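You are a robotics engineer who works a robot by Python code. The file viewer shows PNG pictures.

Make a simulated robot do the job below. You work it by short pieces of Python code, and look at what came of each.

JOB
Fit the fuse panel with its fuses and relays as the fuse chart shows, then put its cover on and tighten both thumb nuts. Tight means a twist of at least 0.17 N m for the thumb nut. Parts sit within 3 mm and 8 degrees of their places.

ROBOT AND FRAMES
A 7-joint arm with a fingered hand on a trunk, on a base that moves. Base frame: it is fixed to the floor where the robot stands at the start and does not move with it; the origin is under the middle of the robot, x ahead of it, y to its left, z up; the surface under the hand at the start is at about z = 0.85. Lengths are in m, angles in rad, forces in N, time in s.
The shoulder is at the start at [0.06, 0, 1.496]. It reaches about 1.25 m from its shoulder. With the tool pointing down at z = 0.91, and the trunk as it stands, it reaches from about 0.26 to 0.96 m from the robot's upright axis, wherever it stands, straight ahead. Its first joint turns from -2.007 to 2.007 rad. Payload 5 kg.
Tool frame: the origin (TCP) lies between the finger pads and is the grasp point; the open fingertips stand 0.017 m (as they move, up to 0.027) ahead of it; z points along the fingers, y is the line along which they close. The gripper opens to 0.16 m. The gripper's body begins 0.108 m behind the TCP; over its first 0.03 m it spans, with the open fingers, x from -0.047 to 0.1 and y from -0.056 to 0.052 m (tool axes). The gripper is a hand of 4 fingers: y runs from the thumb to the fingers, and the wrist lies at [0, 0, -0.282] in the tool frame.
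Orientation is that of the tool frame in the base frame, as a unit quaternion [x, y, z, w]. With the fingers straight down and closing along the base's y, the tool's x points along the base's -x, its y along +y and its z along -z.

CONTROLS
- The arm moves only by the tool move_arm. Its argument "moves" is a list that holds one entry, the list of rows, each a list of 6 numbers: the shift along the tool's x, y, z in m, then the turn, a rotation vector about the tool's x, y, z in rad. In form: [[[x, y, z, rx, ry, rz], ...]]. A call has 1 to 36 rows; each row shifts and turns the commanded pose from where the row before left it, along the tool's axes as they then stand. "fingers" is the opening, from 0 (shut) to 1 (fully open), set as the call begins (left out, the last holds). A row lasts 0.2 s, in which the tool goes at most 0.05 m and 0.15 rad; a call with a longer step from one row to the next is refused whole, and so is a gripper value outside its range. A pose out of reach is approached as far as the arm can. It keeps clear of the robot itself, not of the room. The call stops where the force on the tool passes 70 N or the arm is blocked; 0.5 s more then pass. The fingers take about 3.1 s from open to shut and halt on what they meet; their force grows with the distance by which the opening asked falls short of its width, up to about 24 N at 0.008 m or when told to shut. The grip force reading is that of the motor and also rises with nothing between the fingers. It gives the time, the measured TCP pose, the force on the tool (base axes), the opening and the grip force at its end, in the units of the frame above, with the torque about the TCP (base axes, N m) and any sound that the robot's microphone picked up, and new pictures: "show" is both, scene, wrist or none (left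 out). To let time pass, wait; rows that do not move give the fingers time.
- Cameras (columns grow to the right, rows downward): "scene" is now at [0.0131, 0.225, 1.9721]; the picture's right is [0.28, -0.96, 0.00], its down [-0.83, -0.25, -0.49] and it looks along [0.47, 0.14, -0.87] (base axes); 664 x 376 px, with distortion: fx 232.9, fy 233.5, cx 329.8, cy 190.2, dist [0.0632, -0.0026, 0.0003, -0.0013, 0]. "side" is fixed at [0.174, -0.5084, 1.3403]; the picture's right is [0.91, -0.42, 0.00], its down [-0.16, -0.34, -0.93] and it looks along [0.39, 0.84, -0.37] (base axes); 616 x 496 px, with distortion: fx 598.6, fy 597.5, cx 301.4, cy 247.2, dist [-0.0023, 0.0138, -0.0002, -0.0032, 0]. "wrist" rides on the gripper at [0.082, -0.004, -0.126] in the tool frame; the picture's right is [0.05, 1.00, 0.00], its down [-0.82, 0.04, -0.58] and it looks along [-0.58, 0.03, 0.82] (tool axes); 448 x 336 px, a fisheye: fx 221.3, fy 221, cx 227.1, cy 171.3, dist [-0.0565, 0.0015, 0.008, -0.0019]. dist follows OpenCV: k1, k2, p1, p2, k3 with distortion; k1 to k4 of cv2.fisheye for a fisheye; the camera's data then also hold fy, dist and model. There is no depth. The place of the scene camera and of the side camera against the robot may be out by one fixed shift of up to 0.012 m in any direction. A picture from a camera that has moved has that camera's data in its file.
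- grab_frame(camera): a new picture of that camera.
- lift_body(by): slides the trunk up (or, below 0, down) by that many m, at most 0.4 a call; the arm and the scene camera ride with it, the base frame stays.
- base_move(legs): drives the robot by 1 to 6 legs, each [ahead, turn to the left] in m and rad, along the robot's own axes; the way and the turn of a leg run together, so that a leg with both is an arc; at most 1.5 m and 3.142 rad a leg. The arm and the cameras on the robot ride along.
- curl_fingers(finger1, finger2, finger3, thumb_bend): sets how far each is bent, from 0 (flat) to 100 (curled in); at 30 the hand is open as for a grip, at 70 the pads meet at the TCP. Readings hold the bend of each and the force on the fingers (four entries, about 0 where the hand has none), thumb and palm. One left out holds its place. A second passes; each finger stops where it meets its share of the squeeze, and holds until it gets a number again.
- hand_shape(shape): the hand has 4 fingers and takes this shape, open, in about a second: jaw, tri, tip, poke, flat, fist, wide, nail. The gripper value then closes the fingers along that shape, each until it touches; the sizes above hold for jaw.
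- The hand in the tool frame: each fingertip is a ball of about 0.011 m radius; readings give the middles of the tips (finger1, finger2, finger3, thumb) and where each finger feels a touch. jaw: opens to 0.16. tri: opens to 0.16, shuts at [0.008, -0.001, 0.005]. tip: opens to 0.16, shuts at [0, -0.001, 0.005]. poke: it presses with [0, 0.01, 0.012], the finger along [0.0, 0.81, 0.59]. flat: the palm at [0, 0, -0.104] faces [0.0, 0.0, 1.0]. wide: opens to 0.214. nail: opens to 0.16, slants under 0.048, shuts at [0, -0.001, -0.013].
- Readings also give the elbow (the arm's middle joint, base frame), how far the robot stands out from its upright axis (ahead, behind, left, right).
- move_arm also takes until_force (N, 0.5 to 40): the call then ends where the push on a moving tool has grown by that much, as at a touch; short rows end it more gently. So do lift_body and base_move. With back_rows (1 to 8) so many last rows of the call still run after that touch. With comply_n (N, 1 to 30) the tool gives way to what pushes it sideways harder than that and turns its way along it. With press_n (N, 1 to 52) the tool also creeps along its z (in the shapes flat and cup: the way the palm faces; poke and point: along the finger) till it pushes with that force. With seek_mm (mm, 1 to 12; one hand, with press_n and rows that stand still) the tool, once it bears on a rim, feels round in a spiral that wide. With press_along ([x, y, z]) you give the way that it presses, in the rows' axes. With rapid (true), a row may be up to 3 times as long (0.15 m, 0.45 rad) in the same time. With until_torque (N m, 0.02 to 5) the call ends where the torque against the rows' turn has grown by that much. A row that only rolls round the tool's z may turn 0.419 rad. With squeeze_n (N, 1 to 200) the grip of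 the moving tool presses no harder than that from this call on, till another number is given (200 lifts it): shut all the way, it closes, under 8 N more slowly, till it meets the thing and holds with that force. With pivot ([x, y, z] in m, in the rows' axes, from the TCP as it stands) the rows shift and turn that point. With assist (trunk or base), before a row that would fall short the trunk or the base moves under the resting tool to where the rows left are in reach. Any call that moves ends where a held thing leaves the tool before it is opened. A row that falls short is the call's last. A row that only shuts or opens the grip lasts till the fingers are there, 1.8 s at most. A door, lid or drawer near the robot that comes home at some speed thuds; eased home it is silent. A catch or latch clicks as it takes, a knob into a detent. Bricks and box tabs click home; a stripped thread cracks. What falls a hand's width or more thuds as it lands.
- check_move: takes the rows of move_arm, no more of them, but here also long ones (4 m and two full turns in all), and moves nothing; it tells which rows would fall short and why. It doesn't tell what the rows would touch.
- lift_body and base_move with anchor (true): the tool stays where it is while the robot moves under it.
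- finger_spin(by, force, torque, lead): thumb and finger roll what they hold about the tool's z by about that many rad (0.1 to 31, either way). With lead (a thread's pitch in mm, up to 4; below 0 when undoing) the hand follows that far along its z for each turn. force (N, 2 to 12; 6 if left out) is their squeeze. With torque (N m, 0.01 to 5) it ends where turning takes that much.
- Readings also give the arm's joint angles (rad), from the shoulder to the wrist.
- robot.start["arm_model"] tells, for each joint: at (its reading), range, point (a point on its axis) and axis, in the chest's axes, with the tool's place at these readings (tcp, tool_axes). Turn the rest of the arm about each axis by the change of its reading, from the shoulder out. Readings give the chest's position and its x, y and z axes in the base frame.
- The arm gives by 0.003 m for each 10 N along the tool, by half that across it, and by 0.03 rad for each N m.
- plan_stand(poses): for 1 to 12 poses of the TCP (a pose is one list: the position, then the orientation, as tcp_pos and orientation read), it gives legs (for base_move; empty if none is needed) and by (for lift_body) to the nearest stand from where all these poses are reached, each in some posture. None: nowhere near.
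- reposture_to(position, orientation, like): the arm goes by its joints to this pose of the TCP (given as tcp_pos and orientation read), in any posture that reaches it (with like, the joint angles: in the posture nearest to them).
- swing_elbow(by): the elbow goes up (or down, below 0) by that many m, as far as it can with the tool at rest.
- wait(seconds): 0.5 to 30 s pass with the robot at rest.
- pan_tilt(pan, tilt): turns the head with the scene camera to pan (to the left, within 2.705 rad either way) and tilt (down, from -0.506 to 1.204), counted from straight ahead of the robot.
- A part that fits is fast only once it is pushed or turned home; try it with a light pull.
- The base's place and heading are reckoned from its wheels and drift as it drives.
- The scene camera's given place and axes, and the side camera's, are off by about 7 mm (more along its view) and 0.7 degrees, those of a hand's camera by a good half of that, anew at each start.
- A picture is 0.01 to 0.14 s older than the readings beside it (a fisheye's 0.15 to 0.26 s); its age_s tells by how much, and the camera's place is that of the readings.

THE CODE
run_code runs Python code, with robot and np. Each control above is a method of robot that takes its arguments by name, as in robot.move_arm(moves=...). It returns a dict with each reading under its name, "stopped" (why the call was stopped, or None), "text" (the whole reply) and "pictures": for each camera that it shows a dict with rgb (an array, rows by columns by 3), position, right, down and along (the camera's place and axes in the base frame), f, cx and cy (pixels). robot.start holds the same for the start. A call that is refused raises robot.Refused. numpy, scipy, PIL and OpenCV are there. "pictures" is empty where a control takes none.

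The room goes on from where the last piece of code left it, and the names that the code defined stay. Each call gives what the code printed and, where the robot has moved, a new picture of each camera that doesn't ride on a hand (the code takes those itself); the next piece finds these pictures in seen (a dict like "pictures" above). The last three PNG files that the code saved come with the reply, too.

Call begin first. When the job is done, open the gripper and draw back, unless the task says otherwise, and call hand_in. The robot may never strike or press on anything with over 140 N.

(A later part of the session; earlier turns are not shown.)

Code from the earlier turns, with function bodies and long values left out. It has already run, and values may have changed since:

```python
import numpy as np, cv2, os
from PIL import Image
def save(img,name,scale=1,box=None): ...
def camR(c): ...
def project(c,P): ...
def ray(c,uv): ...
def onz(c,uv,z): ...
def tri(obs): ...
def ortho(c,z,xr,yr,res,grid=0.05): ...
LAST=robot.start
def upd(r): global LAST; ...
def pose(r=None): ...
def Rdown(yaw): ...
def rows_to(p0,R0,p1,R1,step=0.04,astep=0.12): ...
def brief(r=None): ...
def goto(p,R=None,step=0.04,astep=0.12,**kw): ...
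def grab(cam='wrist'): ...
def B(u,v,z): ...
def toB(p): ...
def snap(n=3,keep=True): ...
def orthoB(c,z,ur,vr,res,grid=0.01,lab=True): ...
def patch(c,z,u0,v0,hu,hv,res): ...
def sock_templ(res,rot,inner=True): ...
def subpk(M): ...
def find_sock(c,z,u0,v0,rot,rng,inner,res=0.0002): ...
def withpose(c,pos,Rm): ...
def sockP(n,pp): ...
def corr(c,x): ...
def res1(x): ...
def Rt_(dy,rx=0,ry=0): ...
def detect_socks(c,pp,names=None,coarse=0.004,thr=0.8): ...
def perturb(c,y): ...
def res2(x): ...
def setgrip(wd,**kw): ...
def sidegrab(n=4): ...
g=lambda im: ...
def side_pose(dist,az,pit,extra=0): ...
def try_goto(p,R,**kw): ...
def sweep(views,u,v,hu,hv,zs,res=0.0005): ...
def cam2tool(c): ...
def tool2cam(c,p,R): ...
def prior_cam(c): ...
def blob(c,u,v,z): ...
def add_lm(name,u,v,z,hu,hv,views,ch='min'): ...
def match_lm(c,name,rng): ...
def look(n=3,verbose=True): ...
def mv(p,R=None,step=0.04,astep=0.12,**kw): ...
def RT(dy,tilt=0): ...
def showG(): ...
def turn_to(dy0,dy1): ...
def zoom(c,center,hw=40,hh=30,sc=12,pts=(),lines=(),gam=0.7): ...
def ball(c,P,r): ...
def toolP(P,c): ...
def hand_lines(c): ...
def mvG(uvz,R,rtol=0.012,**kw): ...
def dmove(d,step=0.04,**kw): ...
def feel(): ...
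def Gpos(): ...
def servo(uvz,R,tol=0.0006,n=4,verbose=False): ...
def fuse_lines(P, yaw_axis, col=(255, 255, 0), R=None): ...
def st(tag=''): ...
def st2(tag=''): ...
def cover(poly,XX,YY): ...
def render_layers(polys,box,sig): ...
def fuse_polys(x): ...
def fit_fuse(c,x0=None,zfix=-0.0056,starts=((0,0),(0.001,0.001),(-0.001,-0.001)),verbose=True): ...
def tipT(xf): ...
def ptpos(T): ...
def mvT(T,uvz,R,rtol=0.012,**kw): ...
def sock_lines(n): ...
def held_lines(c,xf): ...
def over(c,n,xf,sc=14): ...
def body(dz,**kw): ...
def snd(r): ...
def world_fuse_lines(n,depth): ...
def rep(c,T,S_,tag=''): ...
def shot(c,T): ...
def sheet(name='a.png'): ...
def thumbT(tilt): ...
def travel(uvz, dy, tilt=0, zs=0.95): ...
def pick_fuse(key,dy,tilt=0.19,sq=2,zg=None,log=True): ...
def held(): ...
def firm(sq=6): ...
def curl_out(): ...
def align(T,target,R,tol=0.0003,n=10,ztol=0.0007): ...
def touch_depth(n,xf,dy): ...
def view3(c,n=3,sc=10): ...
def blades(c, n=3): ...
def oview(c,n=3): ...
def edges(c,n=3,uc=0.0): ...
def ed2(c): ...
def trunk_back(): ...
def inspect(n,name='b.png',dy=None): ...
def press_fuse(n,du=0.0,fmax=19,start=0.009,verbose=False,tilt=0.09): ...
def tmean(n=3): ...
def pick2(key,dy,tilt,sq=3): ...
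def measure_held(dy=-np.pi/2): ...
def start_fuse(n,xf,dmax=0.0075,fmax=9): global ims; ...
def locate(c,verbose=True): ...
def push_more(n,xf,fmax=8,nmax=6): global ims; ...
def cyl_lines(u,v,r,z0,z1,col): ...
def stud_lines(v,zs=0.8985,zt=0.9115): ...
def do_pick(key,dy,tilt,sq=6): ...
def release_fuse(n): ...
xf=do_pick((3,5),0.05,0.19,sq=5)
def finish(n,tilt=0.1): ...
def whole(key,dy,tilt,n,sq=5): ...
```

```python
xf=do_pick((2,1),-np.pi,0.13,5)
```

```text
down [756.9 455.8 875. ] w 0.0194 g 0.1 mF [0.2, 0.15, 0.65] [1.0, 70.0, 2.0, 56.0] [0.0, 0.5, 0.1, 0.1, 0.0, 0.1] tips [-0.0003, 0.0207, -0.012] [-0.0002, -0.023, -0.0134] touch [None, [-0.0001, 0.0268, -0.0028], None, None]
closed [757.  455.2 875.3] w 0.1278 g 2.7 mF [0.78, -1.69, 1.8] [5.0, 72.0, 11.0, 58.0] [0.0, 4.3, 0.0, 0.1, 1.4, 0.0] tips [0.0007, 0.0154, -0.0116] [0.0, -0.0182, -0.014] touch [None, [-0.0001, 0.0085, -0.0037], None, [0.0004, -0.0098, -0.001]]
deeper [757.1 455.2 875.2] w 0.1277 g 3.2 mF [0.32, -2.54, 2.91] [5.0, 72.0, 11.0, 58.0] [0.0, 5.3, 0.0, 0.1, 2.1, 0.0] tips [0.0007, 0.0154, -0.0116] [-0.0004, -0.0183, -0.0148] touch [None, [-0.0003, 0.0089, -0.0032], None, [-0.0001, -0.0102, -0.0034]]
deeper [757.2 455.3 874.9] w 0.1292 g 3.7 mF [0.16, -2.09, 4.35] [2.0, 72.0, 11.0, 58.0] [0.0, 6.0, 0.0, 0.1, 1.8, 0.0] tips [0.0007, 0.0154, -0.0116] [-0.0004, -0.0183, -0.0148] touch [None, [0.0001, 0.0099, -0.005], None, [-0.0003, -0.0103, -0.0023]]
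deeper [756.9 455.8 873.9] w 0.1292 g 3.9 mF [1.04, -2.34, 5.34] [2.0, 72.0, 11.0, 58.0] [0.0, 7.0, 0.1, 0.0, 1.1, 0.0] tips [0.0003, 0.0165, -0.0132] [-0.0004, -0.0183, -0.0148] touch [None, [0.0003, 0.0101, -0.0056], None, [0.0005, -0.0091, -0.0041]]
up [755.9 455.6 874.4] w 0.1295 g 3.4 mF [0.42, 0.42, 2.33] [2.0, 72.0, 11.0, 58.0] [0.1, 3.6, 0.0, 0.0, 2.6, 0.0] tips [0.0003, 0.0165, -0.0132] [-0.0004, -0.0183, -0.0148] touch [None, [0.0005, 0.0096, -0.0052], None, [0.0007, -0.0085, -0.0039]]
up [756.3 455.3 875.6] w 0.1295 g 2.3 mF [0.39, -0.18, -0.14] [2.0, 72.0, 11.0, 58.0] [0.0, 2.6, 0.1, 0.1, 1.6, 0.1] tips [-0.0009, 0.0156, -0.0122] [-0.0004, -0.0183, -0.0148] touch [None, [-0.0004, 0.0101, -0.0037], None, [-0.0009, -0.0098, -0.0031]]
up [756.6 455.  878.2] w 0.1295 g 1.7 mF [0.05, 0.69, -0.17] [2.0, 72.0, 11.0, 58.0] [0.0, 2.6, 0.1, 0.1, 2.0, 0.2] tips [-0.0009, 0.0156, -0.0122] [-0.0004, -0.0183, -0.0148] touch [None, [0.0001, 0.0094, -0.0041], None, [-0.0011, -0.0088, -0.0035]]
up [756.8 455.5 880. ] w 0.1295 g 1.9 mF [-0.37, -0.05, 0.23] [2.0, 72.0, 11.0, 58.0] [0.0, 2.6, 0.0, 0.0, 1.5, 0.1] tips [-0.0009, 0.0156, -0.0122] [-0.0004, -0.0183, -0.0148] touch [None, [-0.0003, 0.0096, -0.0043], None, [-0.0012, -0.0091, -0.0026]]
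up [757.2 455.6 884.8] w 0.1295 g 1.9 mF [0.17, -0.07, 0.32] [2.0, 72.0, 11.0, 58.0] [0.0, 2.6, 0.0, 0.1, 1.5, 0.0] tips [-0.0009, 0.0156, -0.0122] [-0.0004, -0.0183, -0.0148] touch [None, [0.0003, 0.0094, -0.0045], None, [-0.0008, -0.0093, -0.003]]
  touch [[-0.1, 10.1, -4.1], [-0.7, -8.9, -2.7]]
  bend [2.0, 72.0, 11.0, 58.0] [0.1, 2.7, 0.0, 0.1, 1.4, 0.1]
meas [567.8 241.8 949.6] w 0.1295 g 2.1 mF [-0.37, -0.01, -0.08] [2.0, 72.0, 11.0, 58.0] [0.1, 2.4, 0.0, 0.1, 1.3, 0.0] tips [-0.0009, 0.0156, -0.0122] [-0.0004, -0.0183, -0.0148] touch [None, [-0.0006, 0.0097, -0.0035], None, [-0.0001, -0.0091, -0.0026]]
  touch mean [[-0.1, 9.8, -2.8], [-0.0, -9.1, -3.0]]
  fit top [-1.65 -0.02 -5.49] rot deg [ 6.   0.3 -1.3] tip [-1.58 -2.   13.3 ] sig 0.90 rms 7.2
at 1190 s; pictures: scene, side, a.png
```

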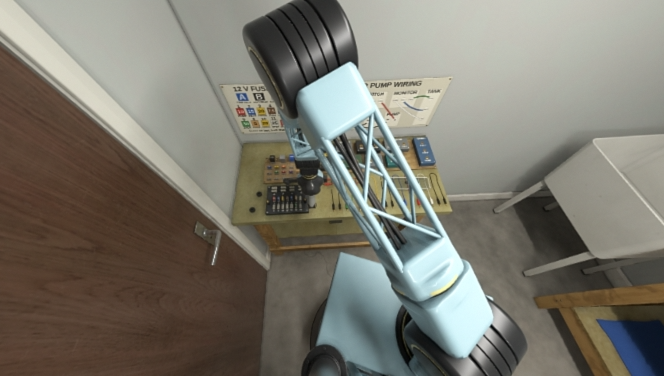

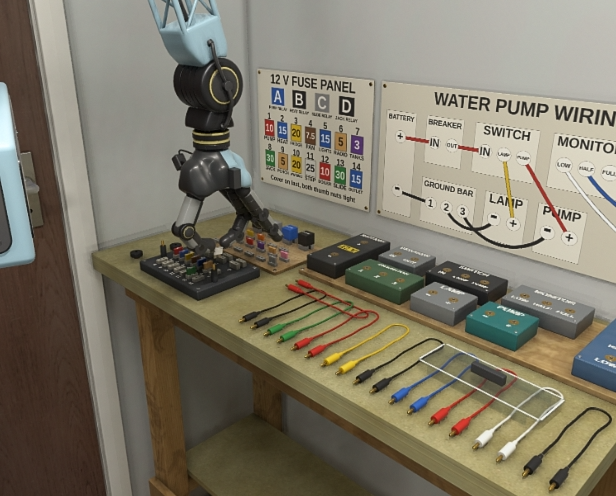

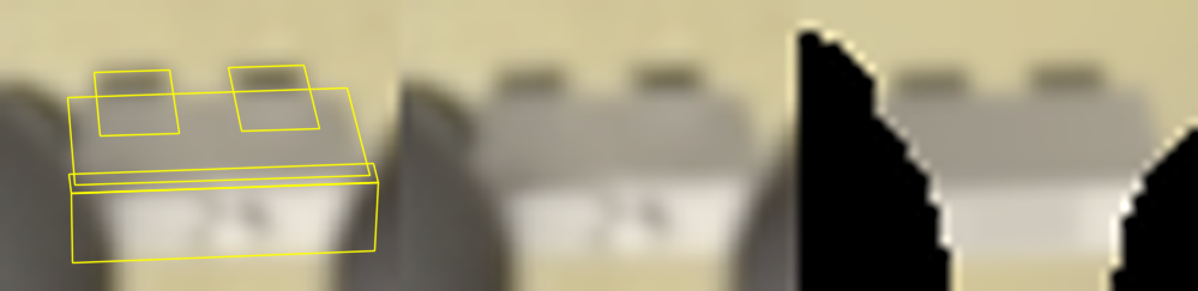

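```python
d_,F=start_fuse(11,xf,dmax=0.0048,fmax=5.5)
```

```text
aligned in 9 [-0.17  0.3  -0.06]
 [ 0.17 -0.05  0.2 ] F [-0.  -0.1  0.3] ff 2.3 1.3 touch ([-0.0003, 0.0103, -0.0036], [0.0, -0.0092, -0.0029]) tips [0.0156, -0.0122] [-0.0183, -0.0148] []
 [ 0.33  0.28 -0.04] F [ 0.1 -0.1 -0. ] ff 2.3 1.1 touch ([-0.0001, 0.0096, -0.0039], [0.0005, -0.0097, -0.003]) tips [0.0156, -0.0122] [-0.0183, -0.0148] []
 [ 0.36 -0.41 -0.98] F [-0.1 -0.2  0.8] ff 3.0 1.7 touch ([0.0005, 0.0099, -0.0031], [0.0002, -0.0081, -0.0026]) tips [0.0156, -0.0122] [-0.0183, -0.0148] []
 [ 0.63 -0.15 -1.93] F [ 0.6 -0.1  1. ] ff 3.6 1.0 touch ([-0.0003, 0.0105, -0.0034], [0.0004, -0.009, -0.0042]) tips [0.0167, -0.0114] [-0.0183, -0.0148] []
 [-0.01  0.17 -2.73] F [1.  0.2 1.7] ff 3.7 1.2 touch ([-0.0002, 0.0104, -0.004], [0.0004, -0.0088, -0.0022]) tips [0.0164, -0.012] [-0.0183, -0.0148] []
 [ 0.27 -0.03 -3.2 ] F [0.8 0.2 3.2] ff 3.8 1.9 touch ([-0.0015, 0.0095, -0.0037], [-0.0007, -0.0092, -0.0035]) tips [0.0164, -0.012] [-0.0183, -0.0148] []
 [ 0.66  0.34 -4.12] F [1.4 0.2 3.4] ff 4.2 1.9 touch ([-0.0005, 0.0095, -0.0047], [-0.0001, -0.009, -0.0052]) tips [0.0164, -0.012] [-0.0183, -0.0148] []
 [ 0.49 -0.23 -4.45] F [2.  0.4 5.1] ff 6.1 1.9 touch ([-0.0002, 0.011, -0.005], [0.0005, -0.0088, -0.0059]) tips [0.0164, -0.012] [-0.0183, -0.0148] []
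 [ 0.62  0.37 -5.18] F [2.1 0.2 6.2] ff 6.4 1.9 touch ([-0.0008, 0.0109, -0.0052], [-0.0008, -0.0077, -0.0069]) tips [0.0164, -0.012] [-0.0183, -0.0148] []
  heard []
at 1218 s; pictures: scene, side, b.png
```

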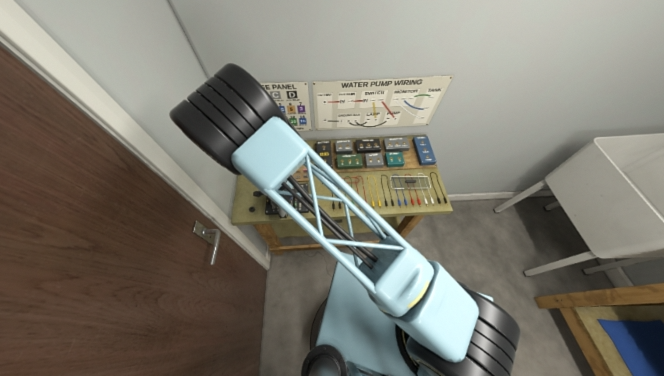

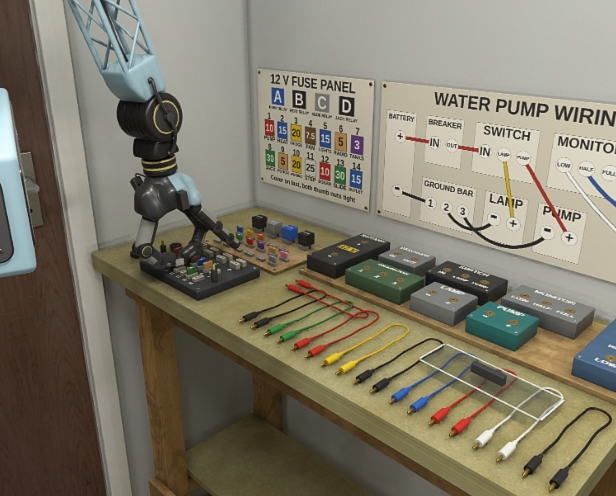

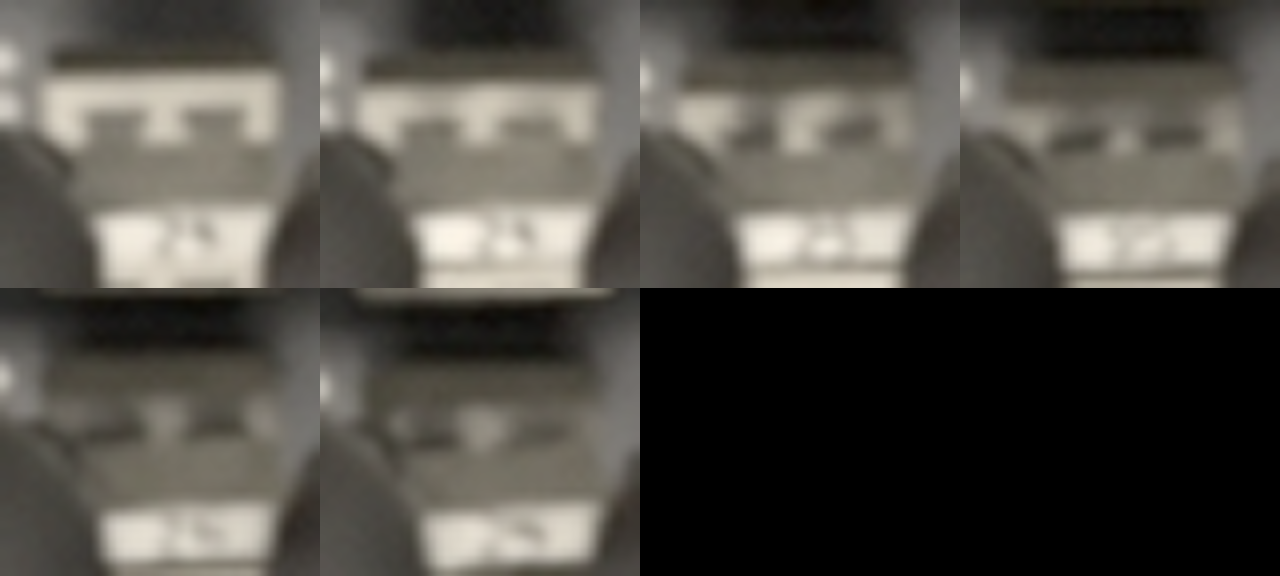

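```python
c,e=release_fuse(11); save(oview(c,11),'a.png',1.3); _=inspect(11); print(toB(np.array(LAST['elbow'])))
```

```text
open [564.5 362.7 889.8] w 0.0243 g 0.1 mF [0.07, -0.24, -0.02] [3.0, 70.0, 1.0, 55.0] [0.1, 0.0, 0.0, 0.0, 0.1, 0.1] tips [0.0008, 0.022, -0.0123] [0.0001, -0.025, -0.0143] touch None
  standing: foot,top (np.float64(2.8), np.float64(2.5))
[0.3696 0.2628 1.6466]
at 1229 s; pictures: scene, side, a.png, b.png
```

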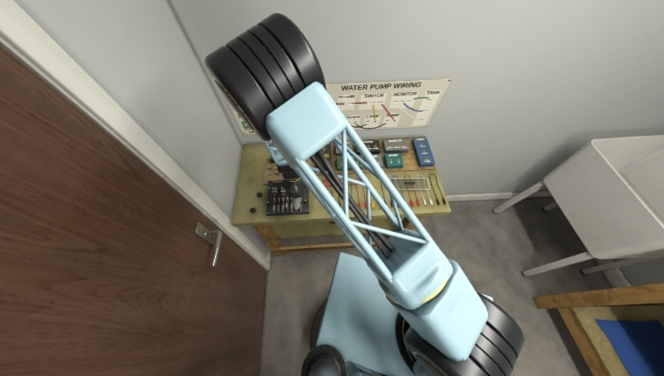

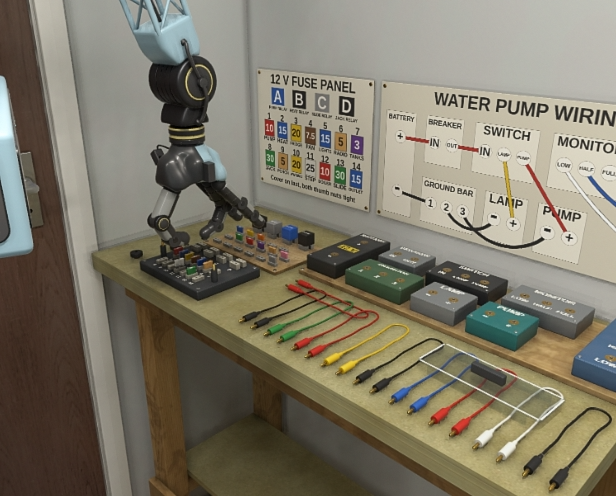

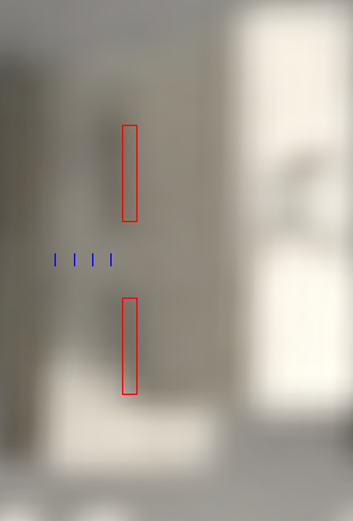

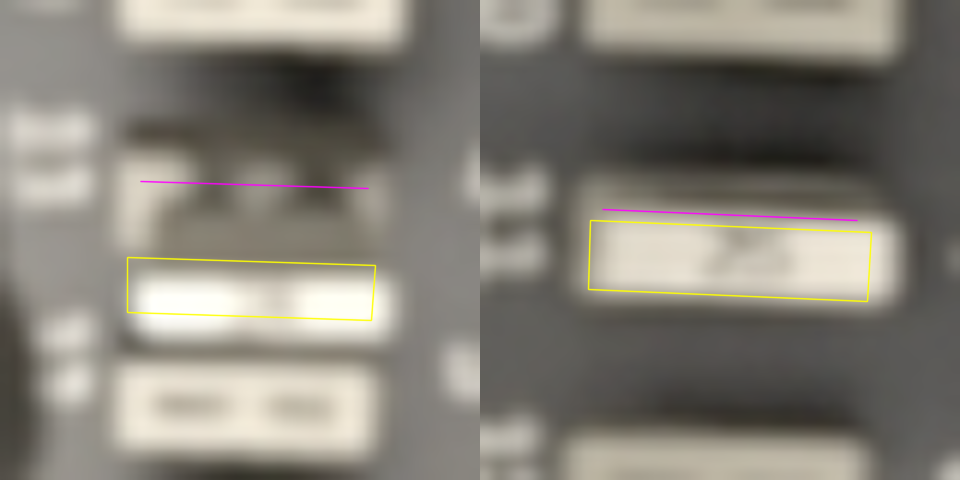

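```python
press_fuse(11,tilt=0.11); i11=inspect(11,None)
_upd=upd; EMAX=[0]
def upd(r):
    global LAST
    LAST=r
    if 'elbow' in r: EMAX[0]=max(EMAX[0],toB(np.array(r['elbow']))[1])
    return r
xf=do_pick((2,2),-np.pi,0.14,6)
d_,F=start_fuse(8,xf,dmax=0.0048,fmax=5.5); save(i11,'c.png'); print(EMAX)
```

```text
aligned in 1 [ 0.66 -0.04  0.31]
  press 7.4:0.4 6.2:0.0 5.0:0.2 4.6:0.6 4.2:4.2 4.2:5.6 4.1:7.8 3.4:8.5 2.4:10.9 0.5:8.9* -0.1:9.3 -0.7:10.7 -1.2:13.6 -1.1:15.1 -1.2:19.4
  heard ['heard: snap'] ff [0.1, 0.0, 0.1, 0.0, 19.2, 0.0] touch [None, None, None, [0.0003, -0.0218, -0.003]]
down [756.3 420.2 874.8] w 0.0202 g 0.0 mF [-0.1, 0.12, 0.27] [2.0, 70.0, 1.0, 55.0] [0.0, 0.5, 0.1, 0.0, 0.1, 0.0] tips [-0.0002, 0.0214, -0.0119] [-0.0005, -0.0226, -0.0141] touch [None, [0.0, 0.0288, -0.0034], None, None]
closed [756.3 419.6 875.1] w 0.1244 g 3.4 mF [1.09, -2.11, 1.57] [7.0, 72.0, 4.0, 58.0] [0.0, 4.6, 0.1, 0.0, 2.2, 0.0] tips [-0.0004, 0.017, -0.0133] [0.0003, -0.0194, -0.0145] touch [None, [0.0, 0.0095, -0.0034], None, [0.0005, -0.0094, -0.0083]]
deeper [756.4 419.6 875. ] w 0.1244 g 4.1 mF [0.78, -2.3, 3.06] [7.0, 72.0, 4.0, 58.0] [0.1, 5.9, 0.0, 0.0, 2.4, 0.0] tips [-0.0004, 0.017, -0.0133] [0.0003, -0.0194, -0.0145] touch [None, [0.0009, 0.0099, -0.0057], None, [0.0, -0.0088, -0.0083]]
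deeper [756.5 419.6 874.7] w 0.1277 g 4.7 mF [0.1, -2.48, 4.97] [4.0, 72.0, 4.0, 58.0] [0.0, 7.1, 0.0, 0.1, 2.7, 0.0] tips [-0.0004, 0.017, -0.0133] [0.0003, -0.0194, -0.0145] touch [None, [0.0003, 0.0103, -0.0048], None, [0.0, -0.0087, -0.0077]]
up [756.4 419.7 875. ] w 0.1262 g 4.1 mF [-0.04, 0.37, 1.21] [5.0, 72.0, 4.0, 58.0] [0.1, 5.6, 0.1, 0.1, 2.8, 0.0] tips [-0.0004, 0.017, -0.0133] [0.0007, -0.0177, -0.015] touch [None, [-0.0007, 0.0105, -0.0042], None, [0.0004, -0.0087, -0.0066]]
up [756.8 420.2 876.8] w 0.1263 g 3.9 mF [-0.31, -0.26, -0.23] [5.0, 72.0, 4.0, 58.0] [0.1, 5.5, 0.0, 0.0, 1.8, 0.0] tips [0.0002, 0.0159, -0.0128] [0.0007, -0.0177, -0.015] touch [None, [0.0008, 0.0088, -0.0037], None, [-0.0001, -0.0092, -0.0029]]
up [756.2 420.2 878.2] w 0.1263 g 3.4 mF [0.02, -0.11, 0.29] [5.0, 72.0, 4.0, 58.0] [0.0, 5.4, 0.0, 0.0, 1.9, 0.1] tips [-0.0002, 0.0158, -0.0125] [0.0007, -0.0177, -0.015] touch [None, [-0.0002, 0.009, -0.0046], None, [0.0001, -0.0101, -0.0024]]
up [756.3 419.5 882.3] w 0.1263 g 3.4 mF [0.14, 0.03, -0.04] [5.0, 72.0, 4.0, 58.0] [0.0, 5.2, 0.1, 0.0, 1.9, 0.0] tips [-0.0002, 0.0158, -0.0125] [0.0007, -0.0177, -0.015] touch [None, [0.0007, 0.009, -0.0042], None, [-0.0004, -0.0084, -0.0034]]
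up [756.  420.2 885.9] w 0.1263 g 3.9 mF [0.37, 0.19, 0.09] [5.0, 72.0, 4.0, 58.0] [0.1, 5.2, 0.1, 0.0, 1.9, 0.0] tips [-0.0002, 0.0158, -0.0125] [0.0007, -0.0177, -0.015] touch [None, [0.0003, 0.0084, -0.0037], None, [-0.0005, -0.0081, -0.0025]]
  touch [[0.2, 8.8, -4.1], [-0.1, -9.1, -3.4]]
  bend [5.0, 72.0, 4.0, 58.0] [0.1, 5.2, 0.0, 0.0, 1.9, 0.1]
meas [569.9 241.3 949. ] w 0.1264 g 3.5 mF [-0.23, 0.31, 0.3] [5.0, 72.0, 4.0, 58.0] [0.0, 4.7, 0.0, 0.0, 1.9, 0.1] tips [0.0002, 0.0161, -0.013] [0.0007, -0.0177, -0.015] touch [None, [0.0001, 0.0091, -0.0039], None, [0.0004, -0.009, -0.0033]]
  touch mean [[0.1, 9.1, -4.2], [0.6, -8.8, -3.2]]
  fit top [-0.84 -0.68 -5.86] rot deg [ 1.8 -1.9  0.2] tip [-1.46 -1.27 13.02] sig 0.97 rms 6.3
  aligned in 5 [-0.07  0.22  0.17]
 [0.07 0.26 1.18] F [-0.2  0.2  0.2] ff 4.6 1.8 touch ([0.0, 0.0089, -0.0039], [0.0002, -0.0089, -0.0028]) tips [0.0161, -0.013] [-0.0177, -0.015] []
 [0.14 0.06 0.12] F [ 0.1 -0.   0.6] ff 4.7 1.7 touch ([0.0003, 0.0097, -0.0037], [-0.0003, -0.0088, -0.0021]) tips [0.0161, -0.013] [-0.0177, -0.015] []
 [ 0.42  0.34 -1.24] F [0.1 0.1 0. ] ff 4.6 1.7 touch ([-0.0002, 0.0094, -0.0037], [0.0002, -0.0092, -0.0033]) tips [0.0161, -0.013] [-0.0177, -0.015] []
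 [-0.06  0.01 -1.32] F [-0.1  0.2  0.7] ff 2.4 2.5 touch ([-0.0005, 0.0082, -0.0042], [-0.0003, -0.0101, -0.0041]) tips [0.0161, -0.013] [-0.0177, -0.015] []
 [-0.01  0.36 -2.13] F [ 0.1 -0.   1.2] ff 3.0 3.1 touch ([0.0003, 0.0088, -0.0036], [-0.0008, -0.0098, -0.004]) tips [0.0161, -0.013] [-0.0177, -0.015] []
 [ 0.07  0.12 -2.52] F [-0.4 -0.1  3.3] ff 3.2 4.1 touch ([0.0003, 0.009, -0.0051], [-0.0002, -0.0095, -0.0045]) tips [0.0161, -0.013] [-0.0177, -0.015] []
 [ 0.48  0.5  -3.68] F [-0.1  0.1  3.4] ff 4.4 2.9 touch ([0.0, 0.0091, -0.0055], [-0.0004, -0.0104, -0.0043]) tips [0.0161, -0.013] [-0.0196, -0.0146] []
 [ 0.52  0.12 -3.69] F [1.5 0.1 5.2] ff 6.6 3.2 touch ([-0.0012, 0.0088, -0.0058], [-0.0009, -0.0099, -0.0048]) tips [0.0156, -0.0133] [-0.0189, -0.0152] []
 [ 0.33 -0.12 -4.22] F [ 1.9 -0.   5.2] ff 7.0 2.6 touch ([-0.0001, 0.0092, -0.0061], [-0.0002, -0.0105, -0.0051]) tips [0.0156, -0.0133] [-0.0189, -0.0152] []
 [-0.08  0.37 -5.1 ] F [0. 0. 6.] ff 5.5 4.0 touch ([-0.0003, 0.0089, -0.0071], [-0.0017, -0.0097, -0.0056]) tips [0.0156, -0.0133] [-0.0189, -0.0152] []
  heard []
[np.float64(0.37839901662004455)]
at 1333 s; pictures: scene, side, a.png, b.png, c.png
```

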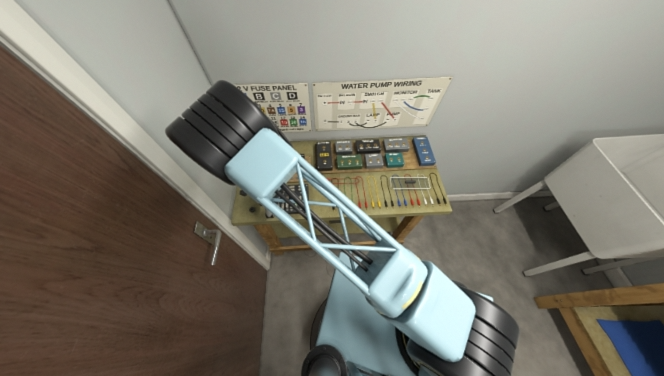

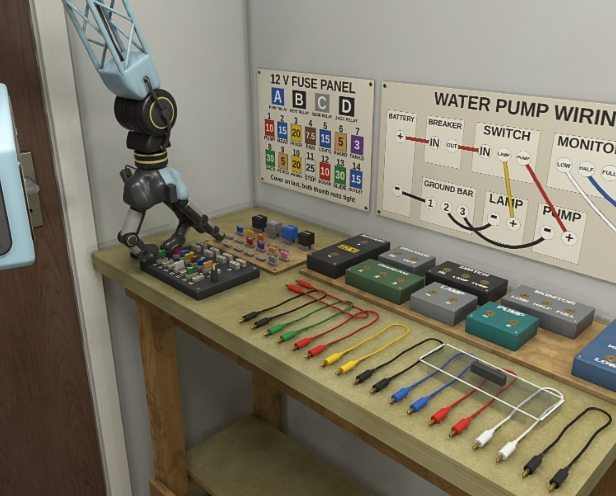

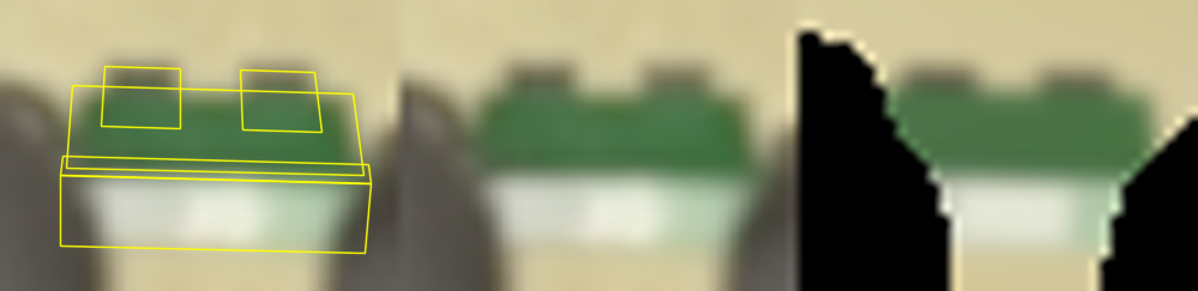

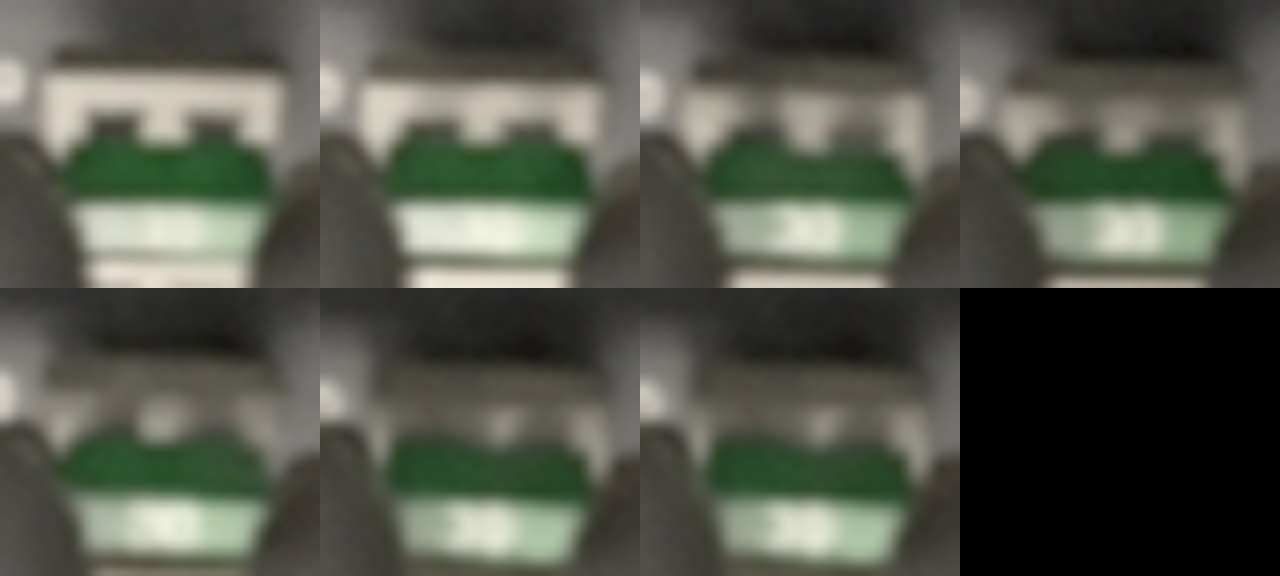

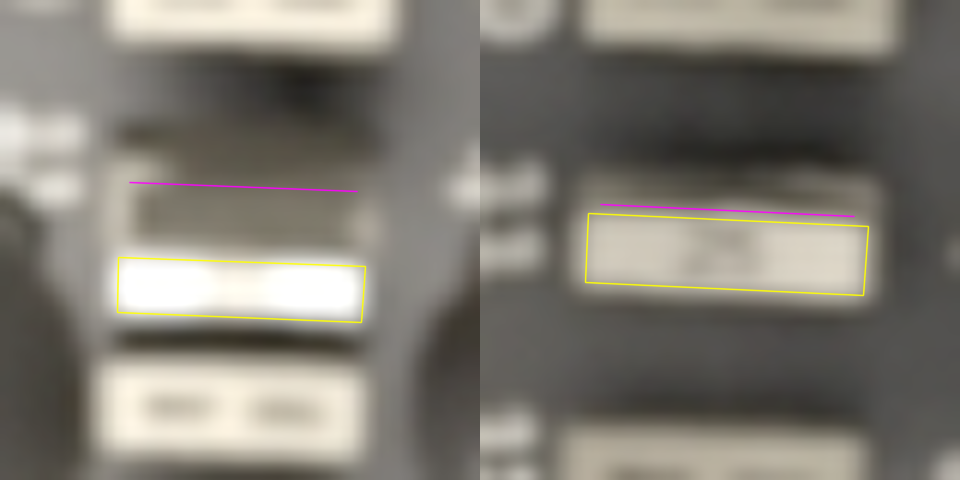

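```python
import io, contextlib, shutil
def quiet(fn,*a,**k):
    buf=io.StringIO()
    try:
        with contextlib.redirect_stdout(buf): out=fn(*a,**k)
    except BaseException:
        print(buf.getvalue()); raise
    keep=[l for l in buf.getvalue().split('\n') if any(w_ in l for w_ in ('fit top','press','heard','standing','aligned','STOPPED','LOST','SLIP','BLOCKED','FEW','touch mean'))]
    print('\n'.join(keep)); return out
quiet(finish,8,0.11); shutil.copy('c.png','d.png')
quiet(whole,(2,3),-np.pi,0.14,12,6)
a_=np.array(Image.open('d.png')); b_=np.array(Image.open('c.png')); save(np.vstack([a_,b_]),'c.png')
```

```text
standing: foot,top (np.float64(1.2), np.float64(3.2))
  aligned in 1 [ 0.46 -0.28 -0.37]
  press 7.3:-0.3 5.8:0.1 5.1:0.2 4.2:1.0 4.0:2.9 4.3:6.2 4.1:7.0 3.5:9.6 3.5:12.7 1.4:9.6* 0.2:9.8 -1.0:11.5 -1.1:12.4 -1.2:16.1 -1.2:16.7 -1.6:20.5
  heard ['heard: snap'] ff [0.0, 0.1, 0.0, 0.0, 20.6, 0.0] touch [None, None, None, [-0.0001, -0.0206, -0.0026]]
  touch mean [[0.0, 7.8, -2.8], [-0.1, -10.1, -3.1]]
  fit top [-1.1  -1.84 -5.53] rot deg [-1.2 -2.5 -0.9] tip [-1.92 -1.45 13.34] sig 0.95 rms 6.4
  aligned in 1 [0.33 0.02 0.48]
  heard []
  standing: foot,top (np.float64(0.9), np.float64(3.1))
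  aligned in 3 [-0.42 -0.23  0.07]
  press 7.7:0.1 6.5:-0.2 5.6:0.5 5.5:2.7 4.9:5.5 4.8:7.4 3.9:8.2 3.6:9.8 1.7:8.3 0.3:8.5* -0.5:8.2 -0.9:10.4 -1.2:13.5 -1.1:15.9 -1.3:18.5 -1.2:21.0
  heard ['heard: snap'] ff [0.1, 0.0, 0.0, 0.0, 20.9, 0.0] touch [None, None, None, [0.0003, -0.0208, -0.0023]]
at 1485 s; pictures: scene, side, a.png, b.png, c.png
```

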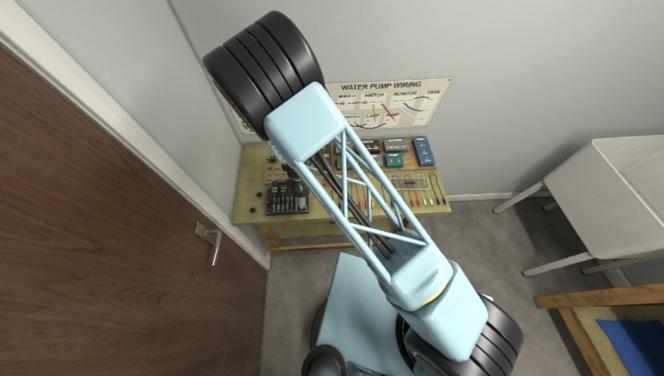

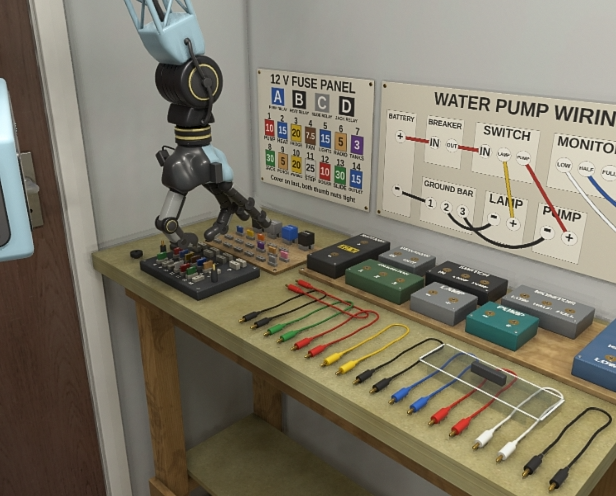

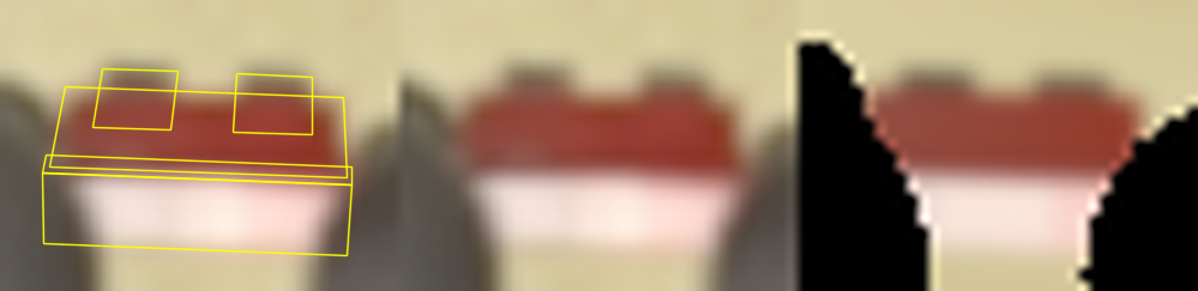

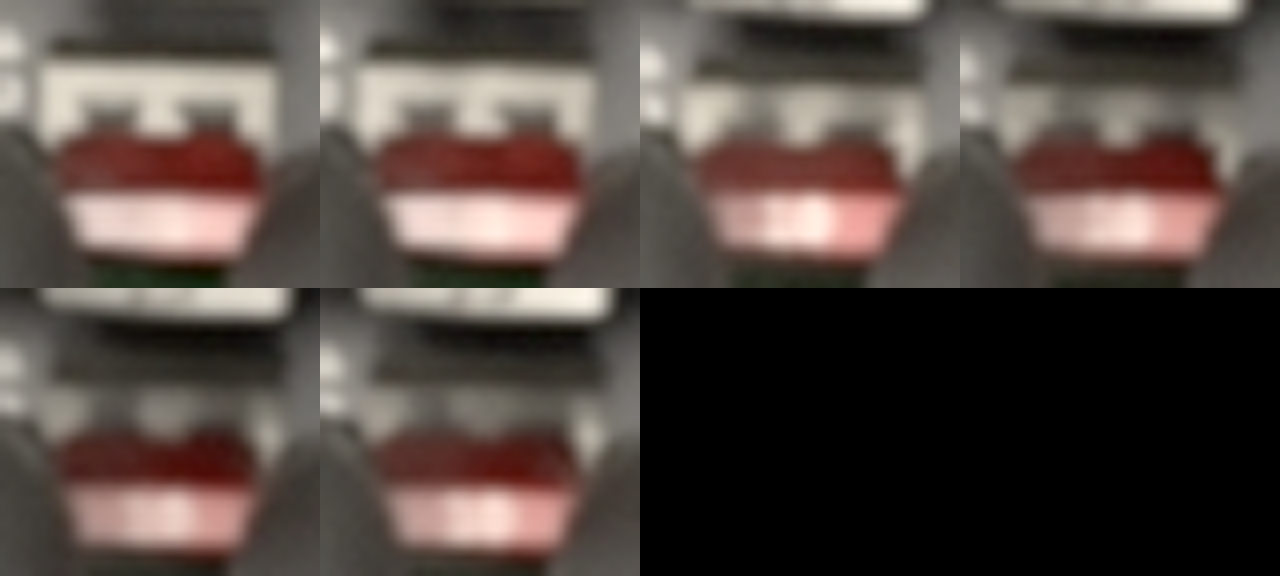

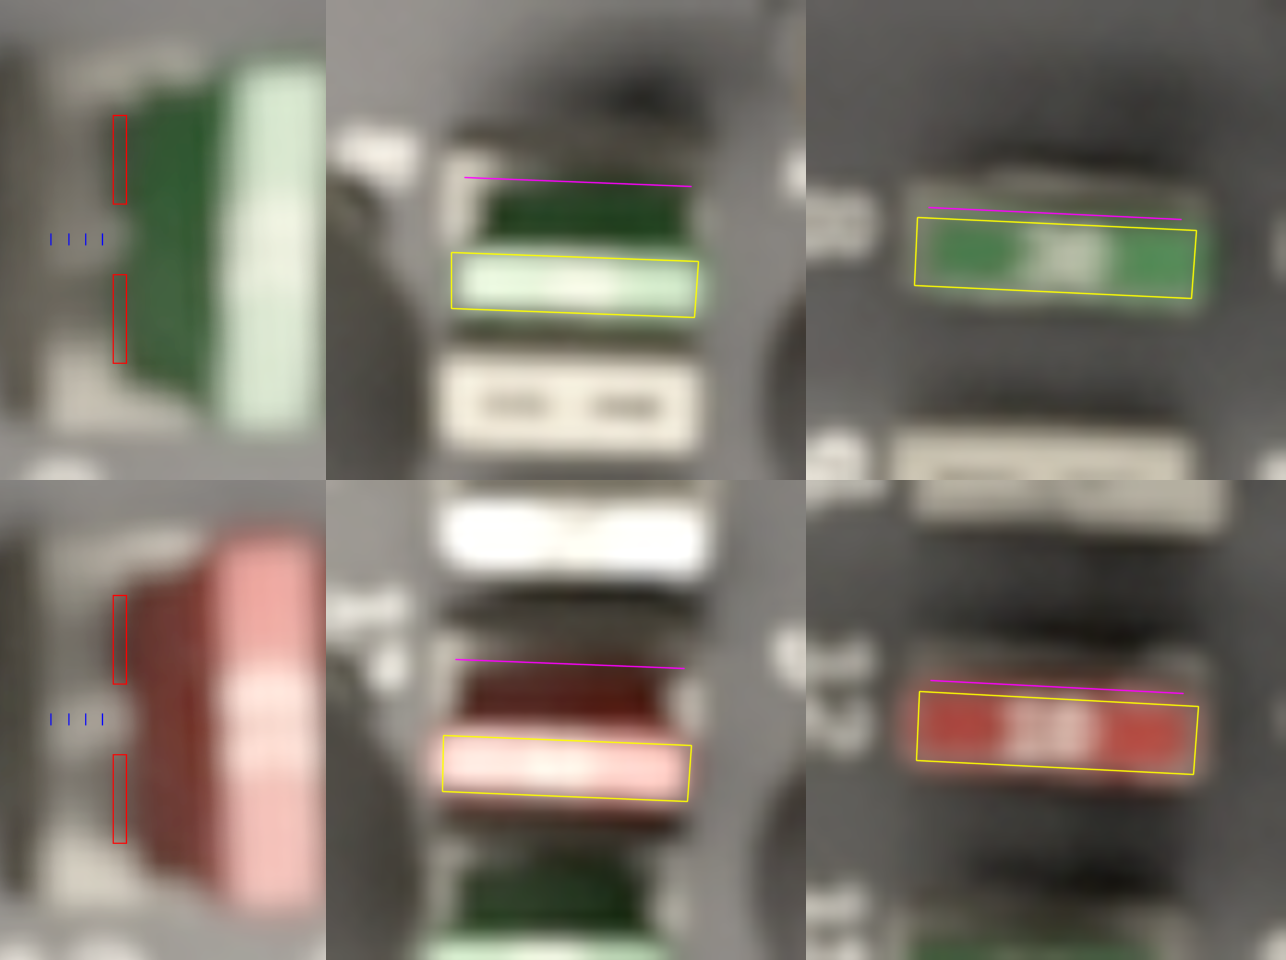

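```python
quiet(whole,(2,4),-np.pi,0.18,7,6)
```

```text
touch mean [[-0.0, 7.7, -3.9], [-0.0, -11.2, -2.3]]
  fit top [-1.68 -2.3  -5.58] rot deg [-3.2 -1.3 -0.6] tip [-2.1  -1.25 13.28] sig 0.93 rms 7.5
  aligned in 2 [-0.09 -0.17 -0.19]
  heard []
  standing: foot,top (np.float64(1.2), np.float64(2.9))
  aligned in 3 [ 0.1   0.51 -0.05]
  press 7.6:-0.0 6.6:-0.2 5.7:0.8 5.1:2.8 4.8:5.6 4.6:7.5 4.3:9.9 3.5:9.4 1.6:8.4* 0.7:8.5 -0.2:9.6 -0.8:12.2 -1.2:13.4 -1.0:17.6 -1.2:19.8
  heard ['heard: snap'] ff [0.1, 0.0, 0.1, 0.0, 19.7, 0.0] touch [None, None, None, [0.0001, -0.0224, -0.003]]
at 1587 s; pictures: scene, side, a.png, b.png, c.png
```

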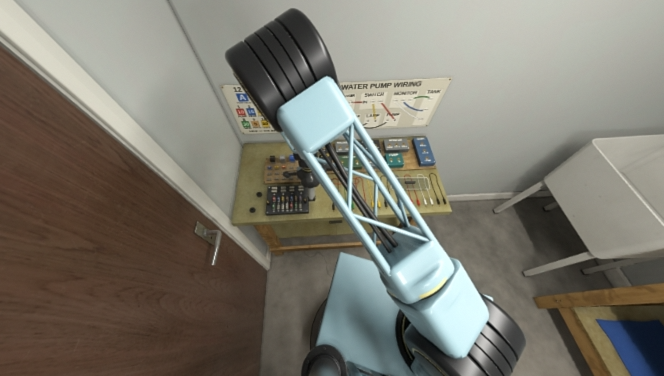

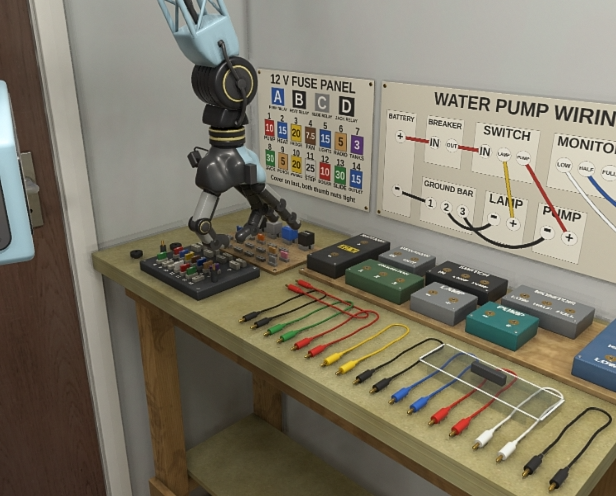

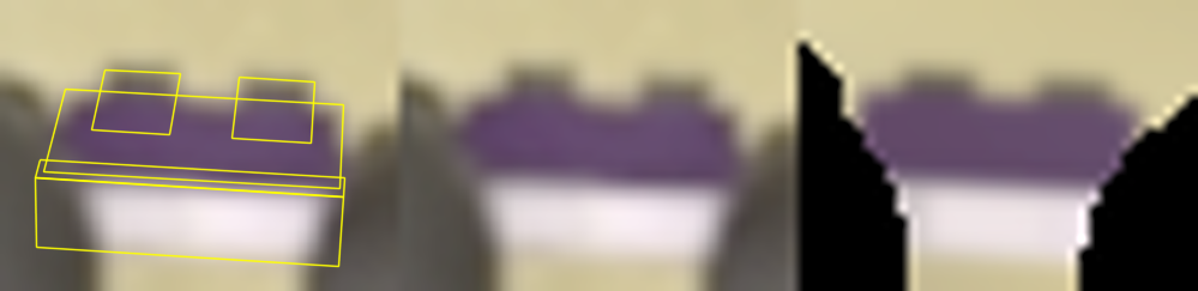

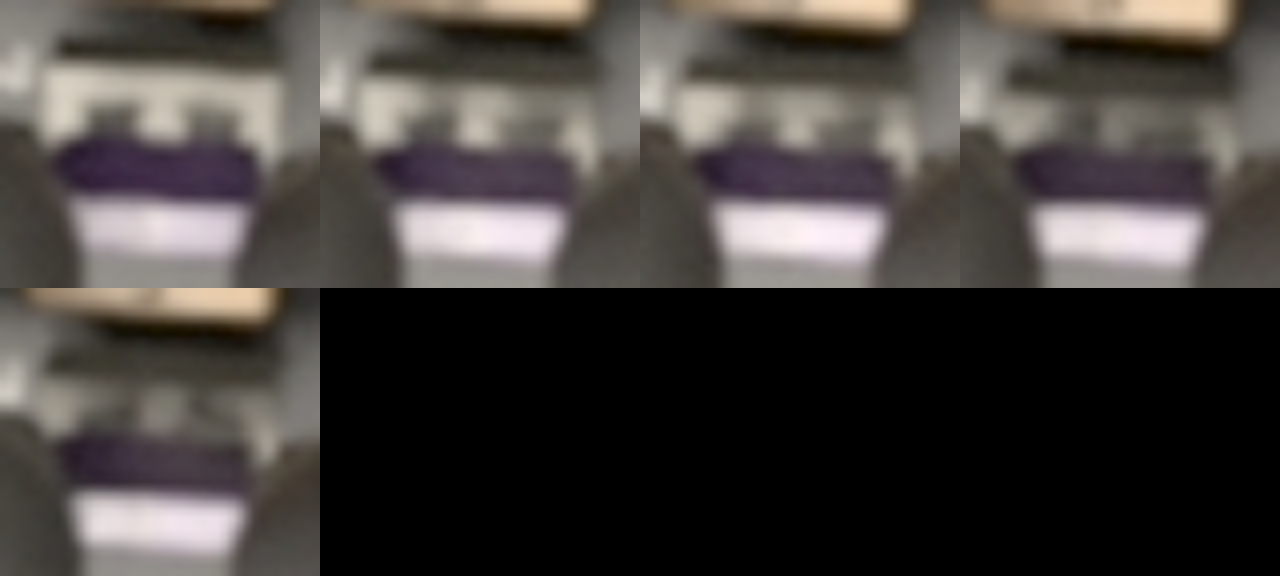

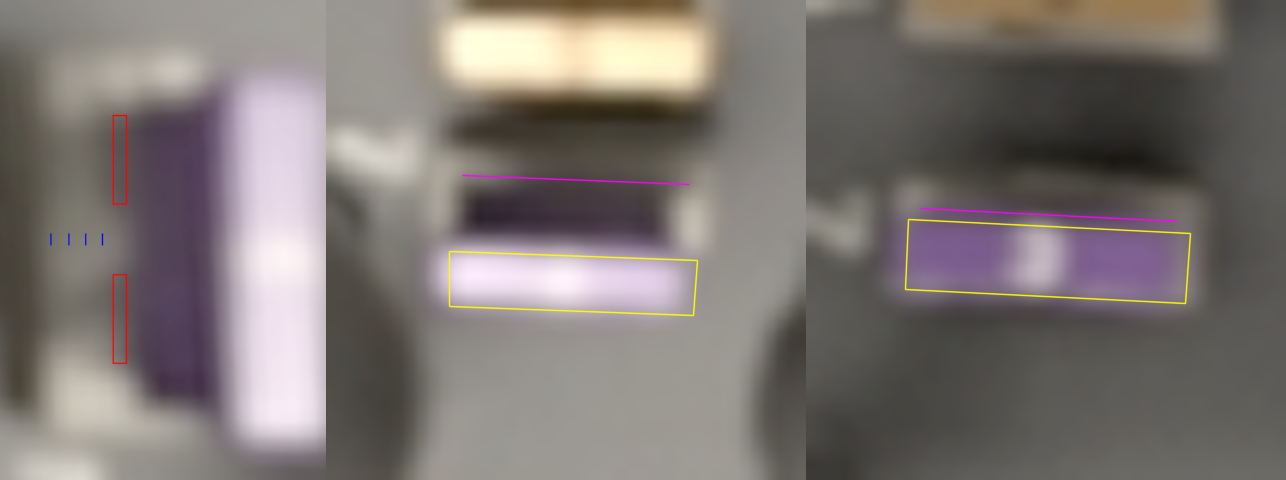

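```python
xf=do_pick((2,5),-np.pi,0.21,5)
```

```text
down [756.4 312.  873.5] w 0.0198 g 0.0 mF [0.26, -0.15, 0.18] [1.0, 70.0, 1.0, 55.0] [0.0, 0.0, 0.0, 0.0, 0.0, 0.0] tips [0.0001, 0.0209, -0.012] [-0.0005, -0.0226, -0.0131] touch None
closed [756.5 311.7 874.5] w 0.1306 g 3.8 mF [0.19, -0.87, 1.78] [2.0, 72.0, 7.0, 58.0] [0.0, 5.9, 0.0, 0.1, 2.8, 0.1] tips [-0.0003, 0.0163, -0.0127] [-0.0001, -0.019, -0.014] touch [None, [0.0005, 0.0103, -0.0047], None, [-0.0003, -0.0092, -0.007]]
deeper [756.6 311.7 874.4] w 0.1306 g 5.0 mF [0.38, -1.54, 3.36] [2.0, 72.0, 7.0, 58.0] [0.1, 6.6, 0.0, 0.0, 3.2, 0.0] tips [-0.0003, 0.0163, -0.0127] [-0.0001, -0.019, -0.014] touch [None, [-0.0001, 0.0102, -0.0046], None, [0.0, -0.0102, -0.0065]]
deeper [756.7 311.7 874.2] w 0.1306 g 5.6 mF [-0.48, -2.09, 4.89] [2.0, 72.0, 7.0, 58.0] [0.0, 8.1, 0.1, 0.1, 3.7, 0.0] tips [-0.0003, 0.0163, -0.0127] [-0.0001, -0.019, -0.014] touch [None, [-0.0005, 0.0098, -0.0053], None, [0.0003, -0.0092, -0.0059]]
up [756.8 311.8 874.5] w 0.1306 g 5.1 mF [-0.13, -1.41, 1.59] [2.0, 72.0, 7.0, 58.0] [0.0, 7.1, 0.0, 0.1, 2.7, 0.0] tips [-0.0003, 0.0163, -0.0127] [-0.0001, -0.019, -0.014] touch [None, [0.0001, 0.0105, -0.0037], None, [0.0006, -0.0087, -0.0076]]
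up [756.9 312.2 875.8] w 0.1306 g 5.1 mF [-0.35, -1.08, 0.49] [2.0, 72.0, 7.0, 58.0] [0.0, 6.7, 0.0, 0.0, 2.9, 0.1] tips [0.0003, 0.0159, -0.0121] [-0.0001, -0.019, -0.014] touch [None, [0.0007, 0.0104, -0.0042], None, [0.0002, -0.0096, -0.0062]]
up [757.  312.2 878.2] w 0.1307 g 5.3 mF [-0.61, 0.42, -0.3] [2.0, 72.0, 7.0, 58.0] [0.1, 7.0, 0.1, 0.1, 3.8, 0.1] tips [0.0003, 0.0159, -0.0121] [-0.0001, -0.019, -0.014] touch [None, [-0.0002, 0.009, -0.0038], None, [-0.0004, -0.0104, -0.0024]]
up [756.4 311.8 880.2] w 0.1307 g 4.4 mF [0.12, 0.06, -0.1] [2.0, 72.0, 7.0, 58.0] [0.0, 6.7, 0.0, 0.1, 3.1, 0.0] tips [0.0003, 0.0159, -0.0121] [-0.0001, -0.019, -0.014] touch [None, [0.0, 0.0087, -0.0041], None, [0.0007, -0.0106, -0.003]]
up [755.8 311.9 885. ] w 0.1307 g 4.7 mF [-0.12, -0.2, 0.05] [2.0, 72.0, 7.0, 58.0] [0.1, 6.7, 0.1, 0.0, 3.1, 0.0] tips [0.0003, 0.0159, -0.0121] [-0.0001, -0.019, -0.014] touch [None, [-0.0007, 0.0091, -0.0038], None, [-0.0002, -0.0104, -0.0032]]
  touch [[-0.1, 9.0, -4.0], [-0.0, -9.7, -3.0]]
  bend [2.0, 72.0, 2.0, 58.0] [0.0, 6.4, 0.0, 0.1, 2.5, 0.0]
meas [570.6 242.2 949. ] w 0.1302 g 4.2 mF [0.38, 0.23, 0.02] [2.0, 72.0, 2.0, 58.0] [0.0, 5.7, 0.0, 0.0, 2.5, 0.0] tips [0.0003, 0.0159, -0.0121] [-0.0001, -0.019, -0.014] touch [None, [0.0005, 0.0091, -0.0038], None, [0.0001, -0.0099, -0.0022]]
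  touch mean [[-0.0, 9.1, -4.0], [-0.2, -10.0, -1.9]]
  fit top [-1.44 -1.12 -5.54] rot deg [ 3.5  0.1 -1.3] tip [-1.43 -2.27 13.33] sig 0.86 rms 7.0
at 1630 s; pictures: scene, side, a.png
```

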